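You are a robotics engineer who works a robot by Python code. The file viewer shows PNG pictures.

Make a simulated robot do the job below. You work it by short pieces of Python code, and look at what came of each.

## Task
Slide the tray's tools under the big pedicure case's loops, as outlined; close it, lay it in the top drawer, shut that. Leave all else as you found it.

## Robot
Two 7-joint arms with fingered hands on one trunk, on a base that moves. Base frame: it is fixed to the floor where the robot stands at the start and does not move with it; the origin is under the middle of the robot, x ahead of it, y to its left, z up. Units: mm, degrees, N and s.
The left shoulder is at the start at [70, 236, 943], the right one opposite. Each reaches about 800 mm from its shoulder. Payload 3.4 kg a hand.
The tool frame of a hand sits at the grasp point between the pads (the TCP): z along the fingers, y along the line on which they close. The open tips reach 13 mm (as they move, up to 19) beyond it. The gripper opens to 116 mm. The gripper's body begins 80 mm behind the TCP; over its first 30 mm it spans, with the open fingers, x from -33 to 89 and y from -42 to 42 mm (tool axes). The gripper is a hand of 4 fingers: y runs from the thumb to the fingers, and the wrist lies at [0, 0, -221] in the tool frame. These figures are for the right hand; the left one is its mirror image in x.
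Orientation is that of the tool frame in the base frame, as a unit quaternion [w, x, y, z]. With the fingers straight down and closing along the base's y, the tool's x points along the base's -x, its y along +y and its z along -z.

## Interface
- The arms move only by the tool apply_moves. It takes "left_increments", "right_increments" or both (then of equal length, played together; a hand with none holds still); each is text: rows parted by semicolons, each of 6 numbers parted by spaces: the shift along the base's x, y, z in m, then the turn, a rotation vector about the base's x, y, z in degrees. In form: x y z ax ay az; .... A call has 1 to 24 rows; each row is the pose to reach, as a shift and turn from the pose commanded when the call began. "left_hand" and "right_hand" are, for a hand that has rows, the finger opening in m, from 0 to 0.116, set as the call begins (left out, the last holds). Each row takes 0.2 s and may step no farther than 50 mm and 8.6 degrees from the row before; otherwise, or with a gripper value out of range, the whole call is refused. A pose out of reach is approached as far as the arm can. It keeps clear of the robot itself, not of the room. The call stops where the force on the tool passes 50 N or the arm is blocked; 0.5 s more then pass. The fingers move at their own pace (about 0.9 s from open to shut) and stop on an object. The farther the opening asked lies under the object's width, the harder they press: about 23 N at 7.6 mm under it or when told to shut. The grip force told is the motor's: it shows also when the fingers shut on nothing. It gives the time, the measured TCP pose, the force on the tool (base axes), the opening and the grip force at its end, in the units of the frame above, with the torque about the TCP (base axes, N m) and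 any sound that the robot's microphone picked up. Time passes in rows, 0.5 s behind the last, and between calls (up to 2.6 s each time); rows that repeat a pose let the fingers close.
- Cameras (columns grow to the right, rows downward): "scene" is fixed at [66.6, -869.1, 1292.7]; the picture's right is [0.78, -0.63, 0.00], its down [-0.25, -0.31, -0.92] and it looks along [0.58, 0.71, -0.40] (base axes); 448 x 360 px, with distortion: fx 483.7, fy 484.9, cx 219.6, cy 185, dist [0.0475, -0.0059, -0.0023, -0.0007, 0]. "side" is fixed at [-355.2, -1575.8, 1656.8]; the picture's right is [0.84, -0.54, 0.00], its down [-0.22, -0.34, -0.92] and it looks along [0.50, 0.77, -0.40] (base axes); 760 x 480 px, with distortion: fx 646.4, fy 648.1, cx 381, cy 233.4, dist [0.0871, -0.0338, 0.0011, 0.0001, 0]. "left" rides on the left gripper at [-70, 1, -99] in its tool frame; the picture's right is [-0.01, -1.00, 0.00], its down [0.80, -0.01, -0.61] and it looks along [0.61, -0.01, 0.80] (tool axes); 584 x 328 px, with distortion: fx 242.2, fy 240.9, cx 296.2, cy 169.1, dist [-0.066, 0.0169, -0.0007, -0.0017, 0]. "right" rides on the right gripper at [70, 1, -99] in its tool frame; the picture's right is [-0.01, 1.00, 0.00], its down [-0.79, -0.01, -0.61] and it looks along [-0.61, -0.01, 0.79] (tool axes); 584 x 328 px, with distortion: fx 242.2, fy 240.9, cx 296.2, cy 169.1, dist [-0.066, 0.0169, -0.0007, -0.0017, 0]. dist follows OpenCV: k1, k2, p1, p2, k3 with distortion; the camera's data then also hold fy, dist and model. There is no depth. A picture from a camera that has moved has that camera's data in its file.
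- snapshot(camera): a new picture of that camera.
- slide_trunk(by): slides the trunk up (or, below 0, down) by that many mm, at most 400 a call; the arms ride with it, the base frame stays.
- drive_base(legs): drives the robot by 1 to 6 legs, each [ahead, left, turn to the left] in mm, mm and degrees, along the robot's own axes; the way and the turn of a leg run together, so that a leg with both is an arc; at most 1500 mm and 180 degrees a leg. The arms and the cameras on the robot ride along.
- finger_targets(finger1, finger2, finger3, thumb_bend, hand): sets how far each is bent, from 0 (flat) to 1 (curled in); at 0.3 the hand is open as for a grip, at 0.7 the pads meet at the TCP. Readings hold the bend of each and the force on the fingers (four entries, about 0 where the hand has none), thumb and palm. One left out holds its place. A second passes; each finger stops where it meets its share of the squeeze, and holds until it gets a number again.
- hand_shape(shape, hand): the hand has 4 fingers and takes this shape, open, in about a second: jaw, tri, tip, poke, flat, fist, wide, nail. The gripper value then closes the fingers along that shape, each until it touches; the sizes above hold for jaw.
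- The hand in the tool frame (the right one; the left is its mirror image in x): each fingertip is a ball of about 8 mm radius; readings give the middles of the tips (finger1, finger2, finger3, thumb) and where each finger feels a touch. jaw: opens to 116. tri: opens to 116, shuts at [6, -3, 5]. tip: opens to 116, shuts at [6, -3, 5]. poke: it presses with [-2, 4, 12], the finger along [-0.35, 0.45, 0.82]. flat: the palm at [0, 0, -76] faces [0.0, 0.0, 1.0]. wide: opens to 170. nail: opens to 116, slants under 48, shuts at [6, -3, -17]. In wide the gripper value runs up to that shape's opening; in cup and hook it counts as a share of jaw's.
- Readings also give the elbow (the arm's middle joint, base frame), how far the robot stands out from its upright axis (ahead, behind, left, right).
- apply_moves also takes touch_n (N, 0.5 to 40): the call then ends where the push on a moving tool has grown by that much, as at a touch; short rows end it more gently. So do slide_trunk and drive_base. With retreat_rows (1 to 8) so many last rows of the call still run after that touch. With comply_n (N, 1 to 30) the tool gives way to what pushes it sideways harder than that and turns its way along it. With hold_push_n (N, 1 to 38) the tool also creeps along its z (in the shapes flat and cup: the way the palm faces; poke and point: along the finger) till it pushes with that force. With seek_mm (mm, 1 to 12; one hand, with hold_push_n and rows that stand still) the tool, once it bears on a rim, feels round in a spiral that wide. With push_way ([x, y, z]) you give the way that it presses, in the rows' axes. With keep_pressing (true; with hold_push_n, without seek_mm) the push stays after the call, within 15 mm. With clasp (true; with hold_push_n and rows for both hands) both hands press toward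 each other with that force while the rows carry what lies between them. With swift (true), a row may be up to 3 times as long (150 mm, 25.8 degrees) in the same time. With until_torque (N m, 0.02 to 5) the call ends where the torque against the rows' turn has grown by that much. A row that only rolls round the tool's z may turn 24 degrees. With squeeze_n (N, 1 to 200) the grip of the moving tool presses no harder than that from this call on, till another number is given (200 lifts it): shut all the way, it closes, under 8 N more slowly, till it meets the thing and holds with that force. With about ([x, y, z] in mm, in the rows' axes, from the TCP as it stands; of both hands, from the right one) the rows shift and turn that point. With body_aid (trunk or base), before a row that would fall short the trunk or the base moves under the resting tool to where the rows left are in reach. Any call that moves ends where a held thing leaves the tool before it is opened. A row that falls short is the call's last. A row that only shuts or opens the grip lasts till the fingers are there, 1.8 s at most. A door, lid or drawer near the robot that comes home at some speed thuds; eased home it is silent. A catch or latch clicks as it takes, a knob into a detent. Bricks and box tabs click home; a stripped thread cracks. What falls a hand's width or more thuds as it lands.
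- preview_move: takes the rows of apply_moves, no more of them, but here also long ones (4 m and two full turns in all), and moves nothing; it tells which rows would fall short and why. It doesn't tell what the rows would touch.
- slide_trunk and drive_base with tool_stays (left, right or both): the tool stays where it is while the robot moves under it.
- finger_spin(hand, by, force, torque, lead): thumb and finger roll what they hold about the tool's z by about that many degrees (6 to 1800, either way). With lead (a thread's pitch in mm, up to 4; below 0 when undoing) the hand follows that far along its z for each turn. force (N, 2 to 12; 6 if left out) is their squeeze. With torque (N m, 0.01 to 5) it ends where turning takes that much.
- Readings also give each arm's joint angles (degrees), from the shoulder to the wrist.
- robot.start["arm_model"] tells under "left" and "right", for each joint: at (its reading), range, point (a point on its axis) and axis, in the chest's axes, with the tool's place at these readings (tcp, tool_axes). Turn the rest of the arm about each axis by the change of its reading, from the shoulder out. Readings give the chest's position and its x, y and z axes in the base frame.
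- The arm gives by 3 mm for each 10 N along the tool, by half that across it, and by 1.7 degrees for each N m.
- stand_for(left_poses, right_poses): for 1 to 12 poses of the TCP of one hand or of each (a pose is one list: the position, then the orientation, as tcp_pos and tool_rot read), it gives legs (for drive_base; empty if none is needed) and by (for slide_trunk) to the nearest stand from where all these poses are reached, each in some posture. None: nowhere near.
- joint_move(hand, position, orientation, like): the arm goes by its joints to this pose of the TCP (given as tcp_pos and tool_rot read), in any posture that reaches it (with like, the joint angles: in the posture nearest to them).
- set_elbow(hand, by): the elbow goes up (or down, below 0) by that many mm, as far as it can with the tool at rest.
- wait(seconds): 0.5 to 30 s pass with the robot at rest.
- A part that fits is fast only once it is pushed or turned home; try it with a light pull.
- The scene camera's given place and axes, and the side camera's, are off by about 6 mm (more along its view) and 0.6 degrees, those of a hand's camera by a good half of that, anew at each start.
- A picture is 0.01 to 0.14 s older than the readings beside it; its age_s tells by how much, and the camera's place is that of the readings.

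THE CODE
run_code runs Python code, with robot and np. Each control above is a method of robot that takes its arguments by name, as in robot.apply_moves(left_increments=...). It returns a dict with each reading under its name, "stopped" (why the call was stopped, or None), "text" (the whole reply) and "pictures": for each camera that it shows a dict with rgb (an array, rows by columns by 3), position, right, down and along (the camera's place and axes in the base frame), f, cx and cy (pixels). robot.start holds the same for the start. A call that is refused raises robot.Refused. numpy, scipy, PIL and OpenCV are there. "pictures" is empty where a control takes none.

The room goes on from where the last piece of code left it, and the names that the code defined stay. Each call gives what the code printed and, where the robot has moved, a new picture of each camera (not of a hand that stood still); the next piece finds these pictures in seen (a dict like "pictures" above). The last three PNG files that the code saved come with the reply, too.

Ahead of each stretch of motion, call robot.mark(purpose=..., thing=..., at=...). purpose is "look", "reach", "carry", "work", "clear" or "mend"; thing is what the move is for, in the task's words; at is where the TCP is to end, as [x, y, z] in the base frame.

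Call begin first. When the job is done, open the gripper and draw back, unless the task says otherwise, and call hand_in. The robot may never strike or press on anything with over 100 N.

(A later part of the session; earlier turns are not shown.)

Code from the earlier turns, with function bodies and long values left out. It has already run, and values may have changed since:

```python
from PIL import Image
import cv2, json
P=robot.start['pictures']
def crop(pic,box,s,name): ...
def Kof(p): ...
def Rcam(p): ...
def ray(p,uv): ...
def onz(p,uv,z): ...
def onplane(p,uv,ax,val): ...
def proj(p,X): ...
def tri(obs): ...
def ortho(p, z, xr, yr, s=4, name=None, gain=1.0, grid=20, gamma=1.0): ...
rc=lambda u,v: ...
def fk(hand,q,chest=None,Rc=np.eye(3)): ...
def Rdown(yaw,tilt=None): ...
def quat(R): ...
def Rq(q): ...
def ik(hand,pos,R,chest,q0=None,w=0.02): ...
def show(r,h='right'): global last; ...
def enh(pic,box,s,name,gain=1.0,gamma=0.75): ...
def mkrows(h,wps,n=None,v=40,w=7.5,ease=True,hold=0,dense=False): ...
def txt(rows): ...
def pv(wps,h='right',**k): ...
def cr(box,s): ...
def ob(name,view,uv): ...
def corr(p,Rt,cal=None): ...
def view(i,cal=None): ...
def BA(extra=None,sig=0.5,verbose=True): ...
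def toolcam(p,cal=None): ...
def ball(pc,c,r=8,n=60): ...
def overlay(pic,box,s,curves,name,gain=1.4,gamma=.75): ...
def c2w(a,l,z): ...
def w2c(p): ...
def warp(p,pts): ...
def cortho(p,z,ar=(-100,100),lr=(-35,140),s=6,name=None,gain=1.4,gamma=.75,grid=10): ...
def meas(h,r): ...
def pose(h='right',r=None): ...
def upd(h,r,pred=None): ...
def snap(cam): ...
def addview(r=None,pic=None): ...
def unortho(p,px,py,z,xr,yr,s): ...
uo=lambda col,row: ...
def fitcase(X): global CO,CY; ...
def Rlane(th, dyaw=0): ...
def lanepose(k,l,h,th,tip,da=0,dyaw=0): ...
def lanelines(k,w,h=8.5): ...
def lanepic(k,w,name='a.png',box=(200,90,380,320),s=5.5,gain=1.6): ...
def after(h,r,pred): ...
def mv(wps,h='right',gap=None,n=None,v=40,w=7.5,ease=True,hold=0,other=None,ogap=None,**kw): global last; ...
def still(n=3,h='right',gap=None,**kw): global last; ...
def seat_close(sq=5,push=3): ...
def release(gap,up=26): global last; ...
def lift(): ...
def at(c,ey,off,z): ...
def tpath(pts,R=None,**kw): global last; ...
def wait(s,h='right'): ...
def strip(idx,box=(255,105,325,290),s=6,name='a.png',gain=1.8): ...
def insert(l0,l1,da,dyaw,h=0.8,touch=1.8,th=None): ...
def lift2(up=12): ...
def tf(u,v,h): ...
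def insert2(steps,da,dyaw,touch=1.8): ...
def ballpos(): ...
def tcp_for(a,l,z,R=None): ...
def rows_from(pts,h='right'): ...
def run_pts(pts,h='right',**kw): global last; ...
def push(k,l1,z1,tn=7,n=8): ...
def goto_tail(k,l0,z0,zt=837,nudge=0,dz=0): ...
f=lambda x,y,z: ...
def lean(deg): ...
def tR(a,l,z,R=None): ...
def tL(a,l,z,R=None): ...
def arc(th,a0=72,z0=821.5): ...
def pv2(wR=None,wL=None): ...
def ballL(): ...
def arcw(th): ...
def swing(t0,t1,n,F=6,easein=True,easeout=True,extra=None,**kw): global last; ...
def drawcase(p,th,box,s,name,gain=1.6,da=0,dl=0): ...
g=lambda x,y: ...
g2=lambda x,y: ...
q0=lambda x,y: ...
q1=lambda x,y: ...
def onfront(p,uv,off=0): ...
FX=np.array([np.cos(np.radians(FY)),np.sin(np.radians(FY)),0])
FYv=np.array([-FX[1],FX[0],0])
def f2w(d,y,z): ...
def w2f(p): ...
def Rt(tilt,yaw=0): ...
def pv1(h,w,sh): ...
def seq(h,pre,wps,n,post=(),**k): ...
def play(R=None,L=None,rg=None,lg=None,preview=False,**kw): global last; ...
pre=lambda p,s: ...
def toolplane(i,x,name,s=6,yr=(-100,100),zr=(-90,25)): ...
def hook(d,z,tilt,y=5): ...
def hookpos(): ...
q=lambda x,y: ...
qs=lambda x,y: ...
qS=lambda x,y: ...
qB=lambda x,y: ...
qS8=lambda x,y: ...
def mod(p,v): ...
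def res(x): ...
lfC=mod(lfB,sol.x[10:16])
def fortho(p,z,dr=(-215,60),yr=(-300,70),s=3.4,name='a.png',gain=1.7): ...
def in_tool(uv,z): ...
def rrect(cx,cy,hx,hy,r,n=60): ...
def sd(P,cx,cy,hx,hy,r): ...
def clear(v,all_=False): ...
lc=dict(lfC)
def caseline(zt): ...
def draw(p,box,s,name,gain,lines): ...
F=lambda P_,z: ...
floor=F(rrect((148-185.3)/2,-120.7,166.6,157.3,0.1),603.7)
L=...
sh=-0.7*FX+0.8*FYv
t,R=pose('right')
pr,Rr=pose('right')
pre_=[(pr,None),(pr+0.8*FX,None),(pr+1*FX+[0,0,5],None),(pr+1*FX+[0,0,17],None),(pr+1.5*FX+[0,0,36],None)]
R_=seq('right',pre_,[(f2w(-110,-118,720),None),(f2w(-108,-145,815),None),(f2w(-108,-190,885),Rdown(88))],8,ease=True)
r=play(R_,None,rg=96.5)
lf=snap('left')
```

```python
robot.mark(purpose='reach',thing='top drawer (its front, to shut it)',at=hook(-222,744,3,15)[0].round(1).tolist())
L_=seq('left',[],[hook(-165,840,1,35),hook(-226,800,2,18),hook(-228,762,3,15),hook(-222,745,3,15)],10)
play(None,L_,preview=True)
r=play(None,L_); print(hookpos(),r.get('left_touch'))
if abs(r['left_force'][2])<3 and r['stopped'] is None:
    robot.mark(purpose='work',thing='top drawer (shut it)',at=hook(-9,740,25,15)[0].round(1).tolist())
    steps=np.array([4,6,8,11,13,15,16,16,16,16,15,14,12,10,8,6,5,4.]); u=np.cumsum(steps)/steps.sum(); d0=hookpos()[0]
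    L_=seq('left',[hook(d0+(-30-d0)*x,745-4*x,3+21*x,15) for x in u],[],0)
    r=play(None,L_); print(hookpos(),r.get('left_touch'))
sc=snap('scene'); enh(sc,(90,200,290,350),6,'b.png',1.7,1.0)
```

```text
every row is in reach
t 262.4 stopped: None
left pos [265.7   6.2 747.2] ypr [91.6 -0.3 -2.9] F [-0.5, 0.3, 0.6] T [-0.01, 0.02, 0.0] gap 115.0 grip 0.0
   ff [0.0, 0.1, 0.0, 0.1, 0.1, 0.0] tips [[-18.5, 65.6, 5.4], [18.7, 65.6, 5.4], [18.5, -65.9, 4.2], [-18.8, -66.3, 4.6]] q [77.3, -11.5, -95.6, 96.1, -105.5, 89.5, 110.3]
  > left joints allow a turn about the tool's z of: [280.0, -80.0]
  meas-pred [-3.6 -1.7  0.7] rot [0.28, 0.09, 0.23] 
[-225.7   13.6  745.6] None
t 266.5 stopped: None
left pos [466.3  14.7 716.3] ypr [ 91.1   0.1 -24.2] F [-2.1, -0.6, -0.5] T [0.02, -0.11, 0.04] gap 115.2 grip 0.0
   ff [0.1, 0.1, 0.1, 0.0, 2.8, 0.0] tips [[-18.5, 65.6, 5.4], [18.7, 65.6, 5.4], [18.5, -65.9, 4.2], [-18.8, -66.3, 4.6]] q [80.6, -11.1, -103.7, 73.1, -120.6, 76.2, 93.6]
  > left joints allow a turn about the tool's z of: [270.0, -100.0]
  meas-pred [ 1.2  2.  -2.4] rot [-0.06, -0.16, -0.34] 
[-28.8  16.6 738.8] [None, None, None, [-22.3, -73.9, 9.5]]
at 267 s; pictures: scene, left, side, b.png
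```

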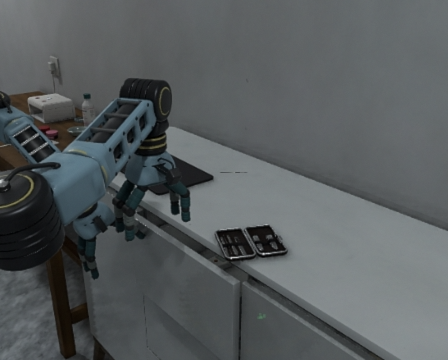

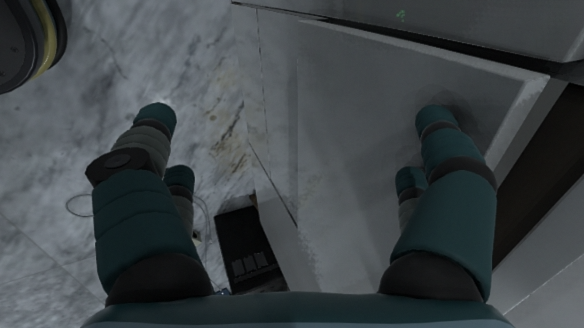

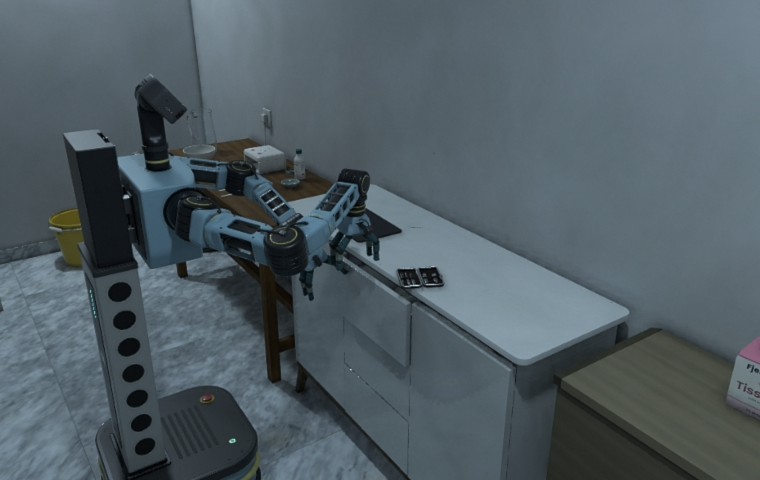

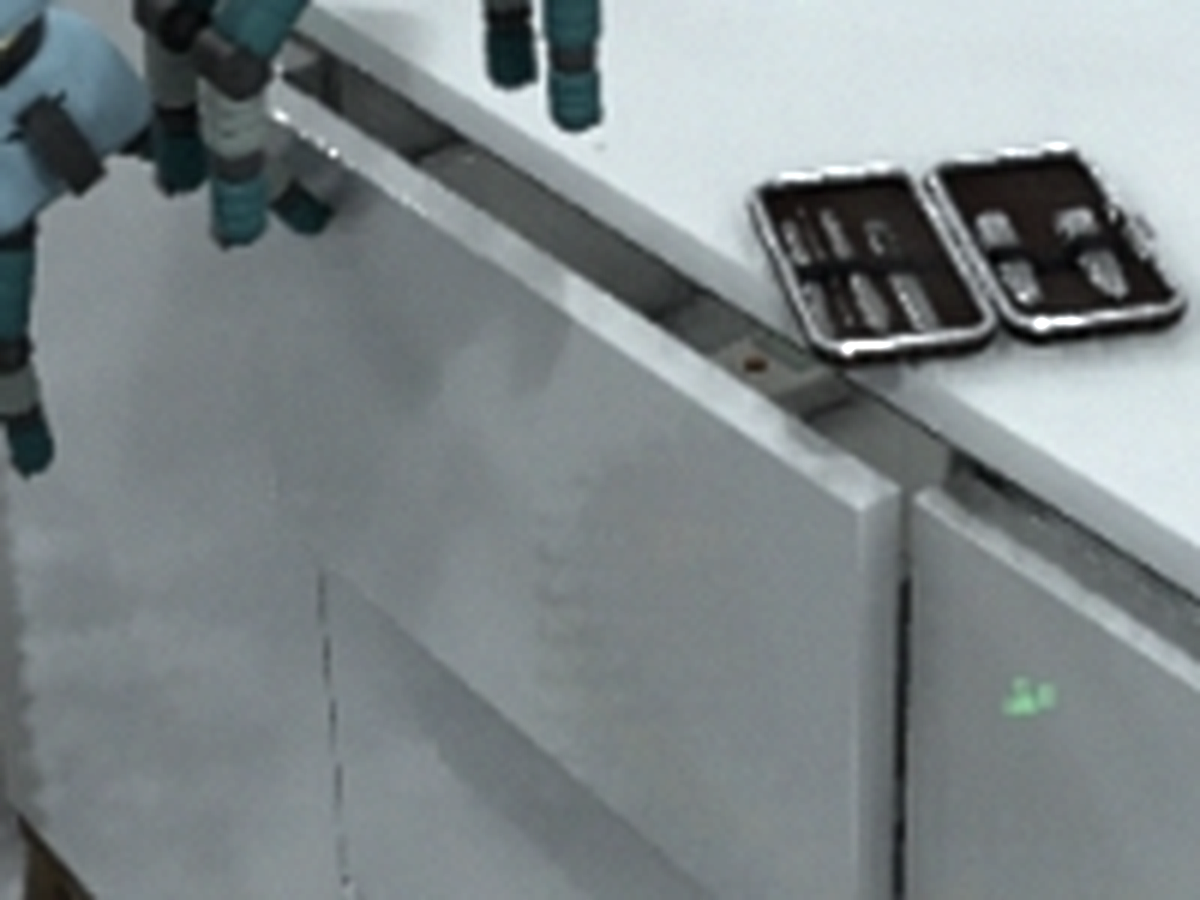

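```python
pl,Rl=pose('left')
L_=seq('left',[(pl+d*FX,None) for d in (4,8,12,15,17.5,20,22,24,26,28)],[],0)
r=play(None,L_,touch_n=7); print(hookpos(),r.get('left_touch'))
sc=snap('scene'); scm=np.mean([snap('scene')['rgb'].astype(float) for _ in range(6)],0).astype(np.uint8)
a=np.array(Image.fromarray(scm).crop((190,240,270,330)).resize((640,720),Image.LANCZOS)); b=np.array(Image.fromarray(P['scene']['rgb']).crop((190,240,270,330)).resize((640,720),Image.LANCZOS))
Image.fromarray(np.clip(np.hstack([a,b])*1.8,0,255).astype(np.uint8)).save('a.png')
lf=snap('left'); enh(lf,(200,0,584,200),3.4,'b.png',1.7)
```

```text
t 269.2 stopped: stopped in row 10 (left hand): the force on the tool changed by as much as was asked; the commanded pose now lies on the row's line, as far along as the tool got
left pos [490.4  14.9 716.3] ypr [ 91.3   0.  -24.4] F [-3.9, -0.1, -0.6] T [-0.01, -0.03, 0.06] gap 115.5 grip 0.1
   ff [0.1, 0.0, 1.4, 0.0, 2.4, 0.1] tips [[-18.5, 65.6, 5.4], [18.7, 65.6, 5.4], [19.7, -65.3, 6.2], [-18.6, -64.5, 5.2]] q [80.2, -12.4, -103.3, 67.1, -119.9, 74.2, 89.4]
  > left joints allow a turn about the tool's z of: [260.0, -100.0]
  > heard: click
  > stopped in row 10 (left hand): the force on the tool changed by as much as was asked; the commanded pose now lies on the row's line, as far along as the tool got
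  meas-pred [-3.9 -0.5  0. ] rot [0.03, -0.25, 0.26] 
[ -4.8  16.5 739. ] [None, None, [14.6, -73.0, 10.6], [-21.2, -73.4, 10.3]]
at 269 s; pictures: scene, left, side, a.png, b.png
```

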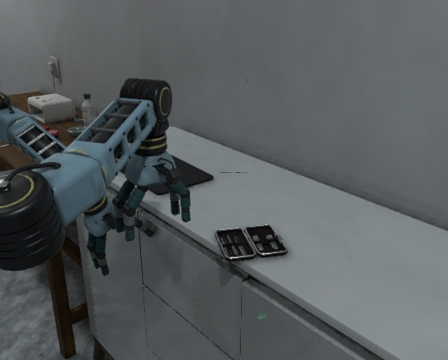

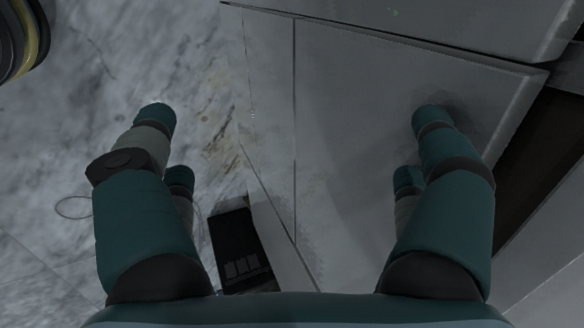

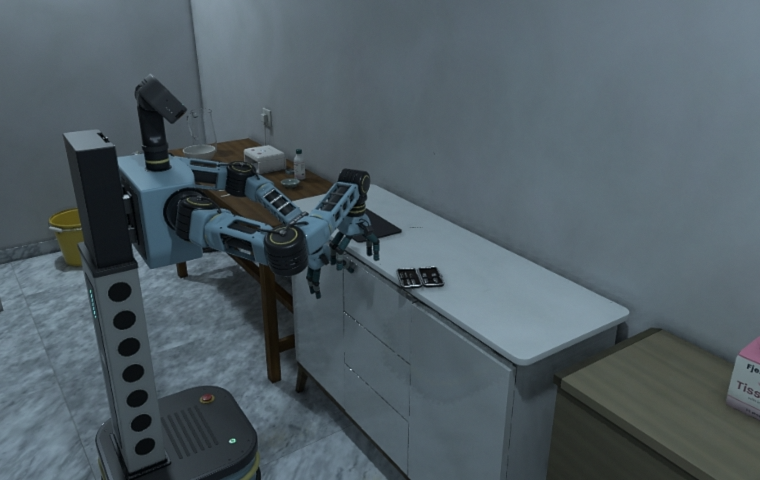

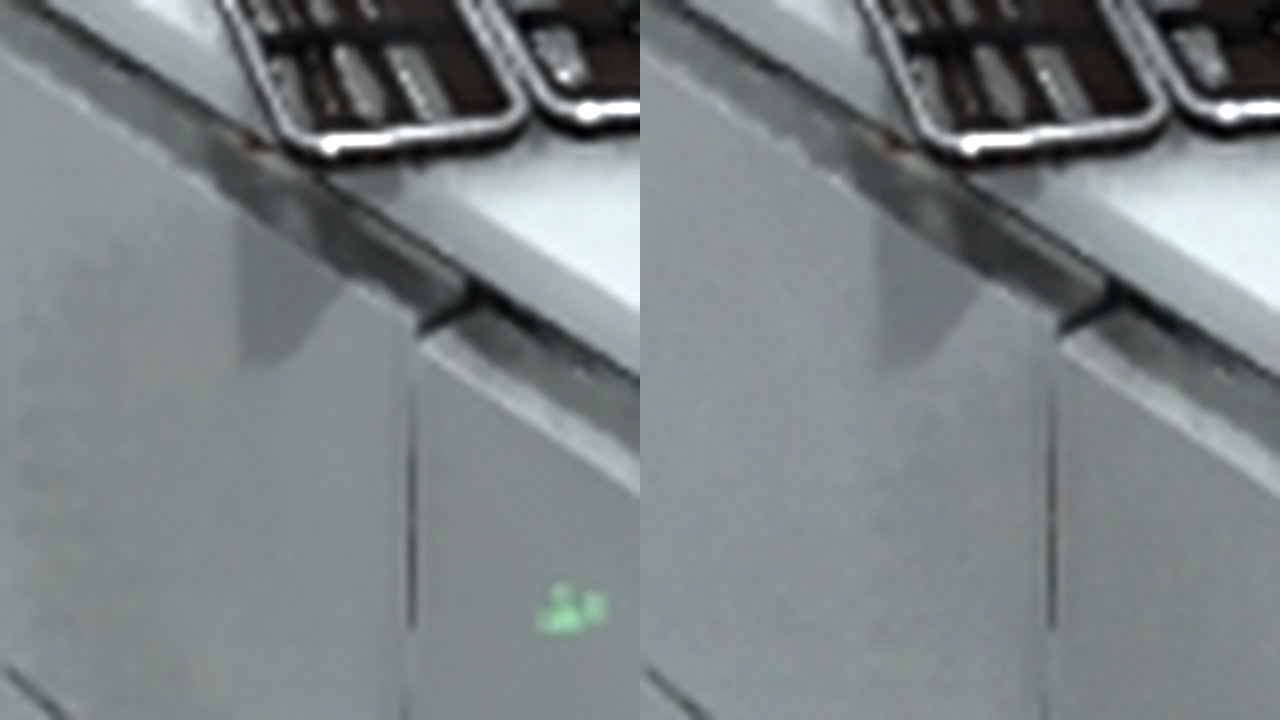

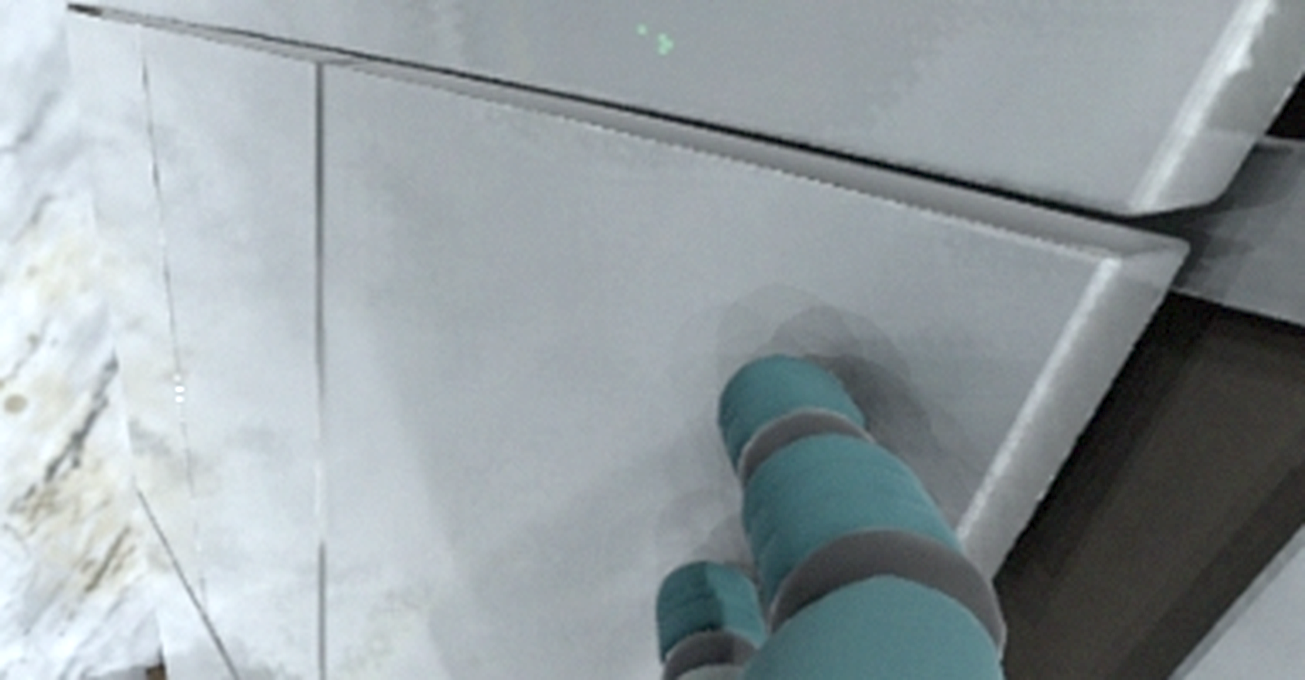

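```python
robot.mark(purpose='clear',thing='top drawer',at=f2w(-170,70,810).round(1).tolist())
pl,Rl=pose('left')
L_=seq('left',[],[(pl-30*FX+[0,3,3],None),(f2w(-170,70,810),Rt(8))],7)
play(None,L_,preview=True)
r=play(None,L_)
sc=snap('scene'); sd_=snap('side')
Image.fromarray(np.clip(np.vstack([np.array(Image.fromarray(x['rgb']).crop((260,140,660,480)).resize((800,680),Image.LANCZOS)) for x in (sd_,P['side'])])*1.4,0,255).astype(np.uint8)).save('a.png')
enh(sc,(60,100,330,360),4,'b.png',1.5,1.0)
```

```text
every row is in reach
t 271.2 stopped: None
left pos [387.1  65.9 811.2] ypr [91.4  0.3 -7.8] F [0.8, -1.1, -0.3] T [0.0, 0.01, -0.01] gap 115.0 grip 0.1
   ff [0.1, 0.0, 0.0, 0.0, 0.0, 0.1] tips [[-18.5, 65.6, 5.4], [18.7, 65.6, 5.4], [19.4, -67.2, 4.1], [-17.5, -65.4, 4.2]] q [86.6, 3.2, -89.4, 96.2, -101.2, 90.9, 94.5]
  > left joints allow a turn about the tool's z of: [260.0, -80.0]
  meas-pred [1.  0.1 1.2] rot [-0.26, 0.21, -0.04]
at 271 s; pictures: scene, left, side, a.png, b.png
```

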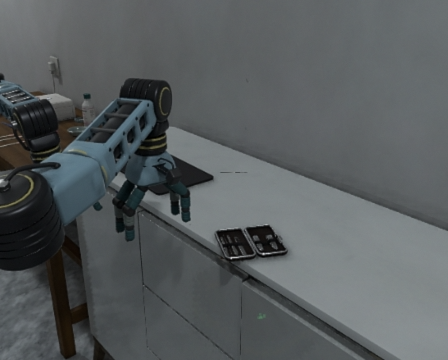

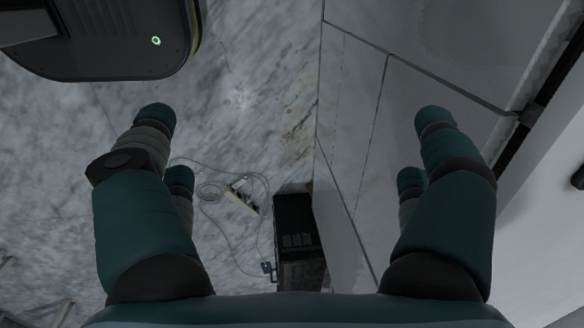

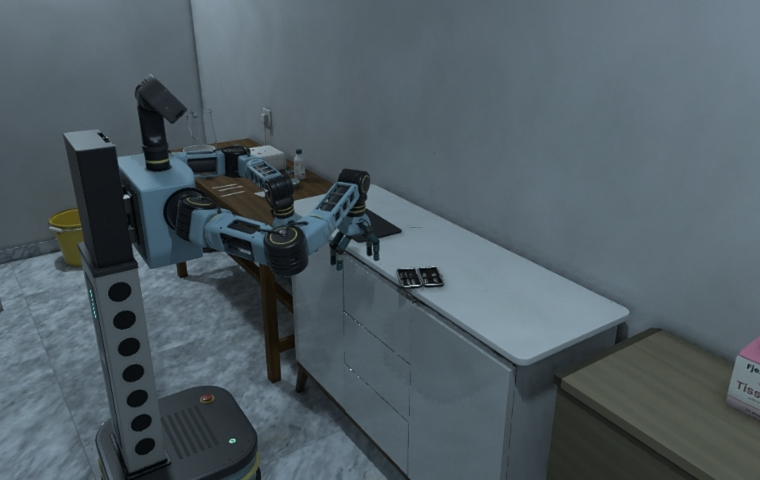

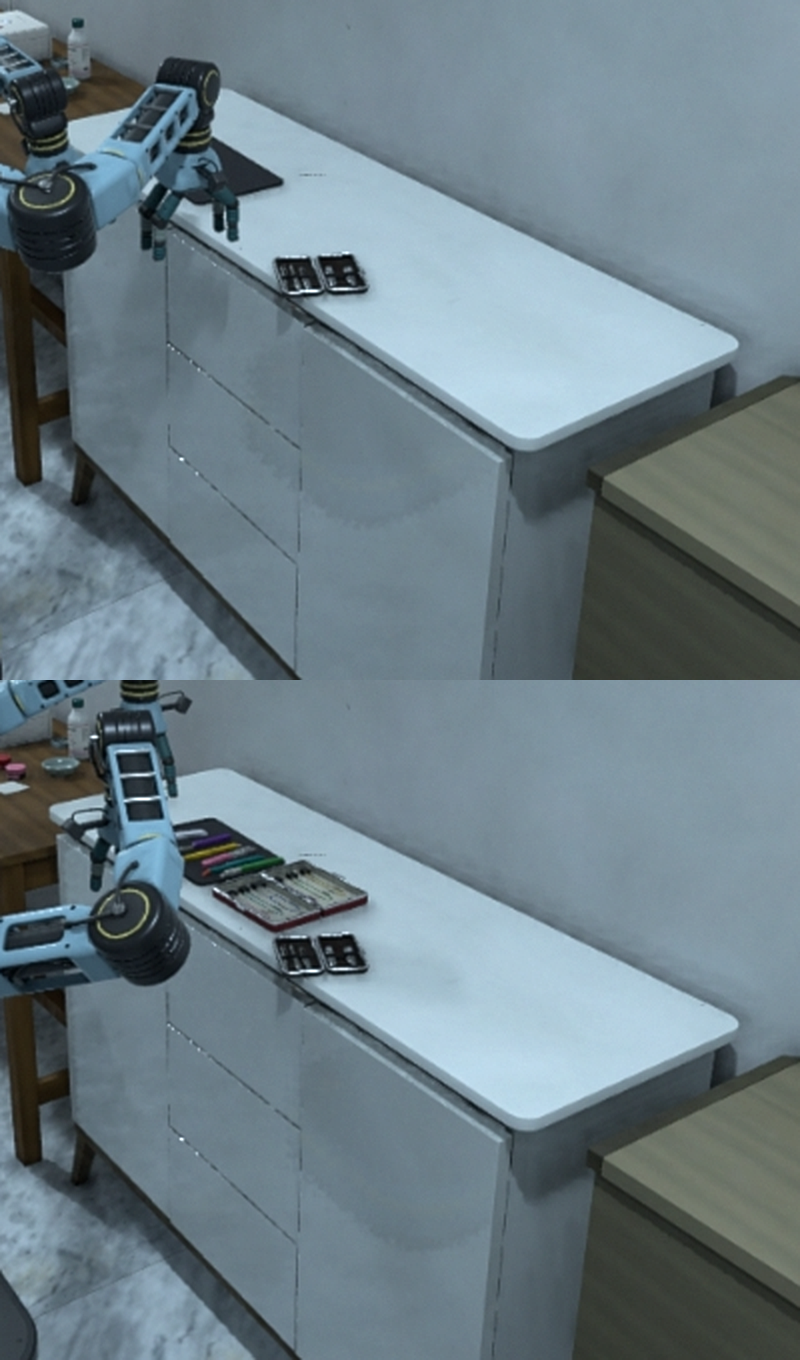

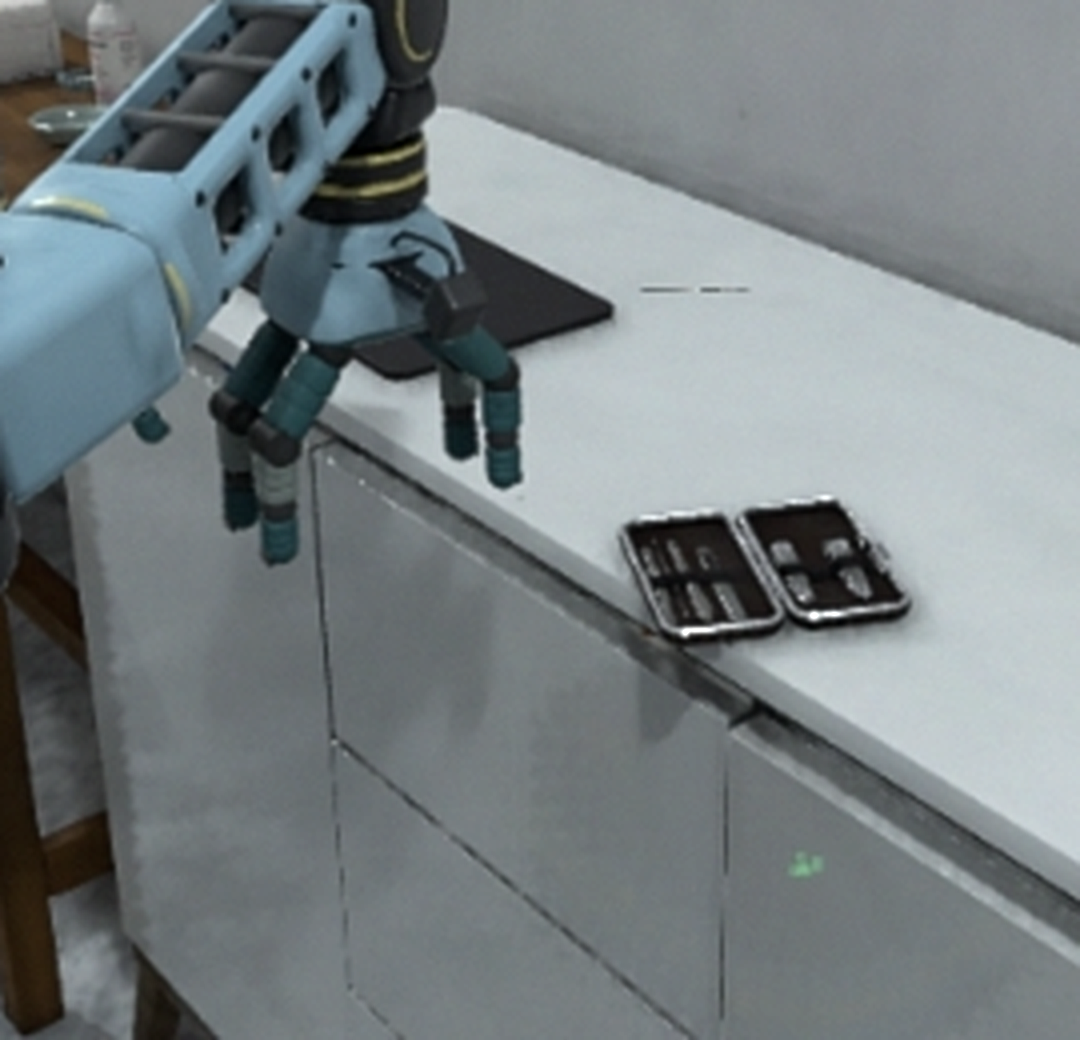

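Request:
hand_in()

```text
Handed in.
```

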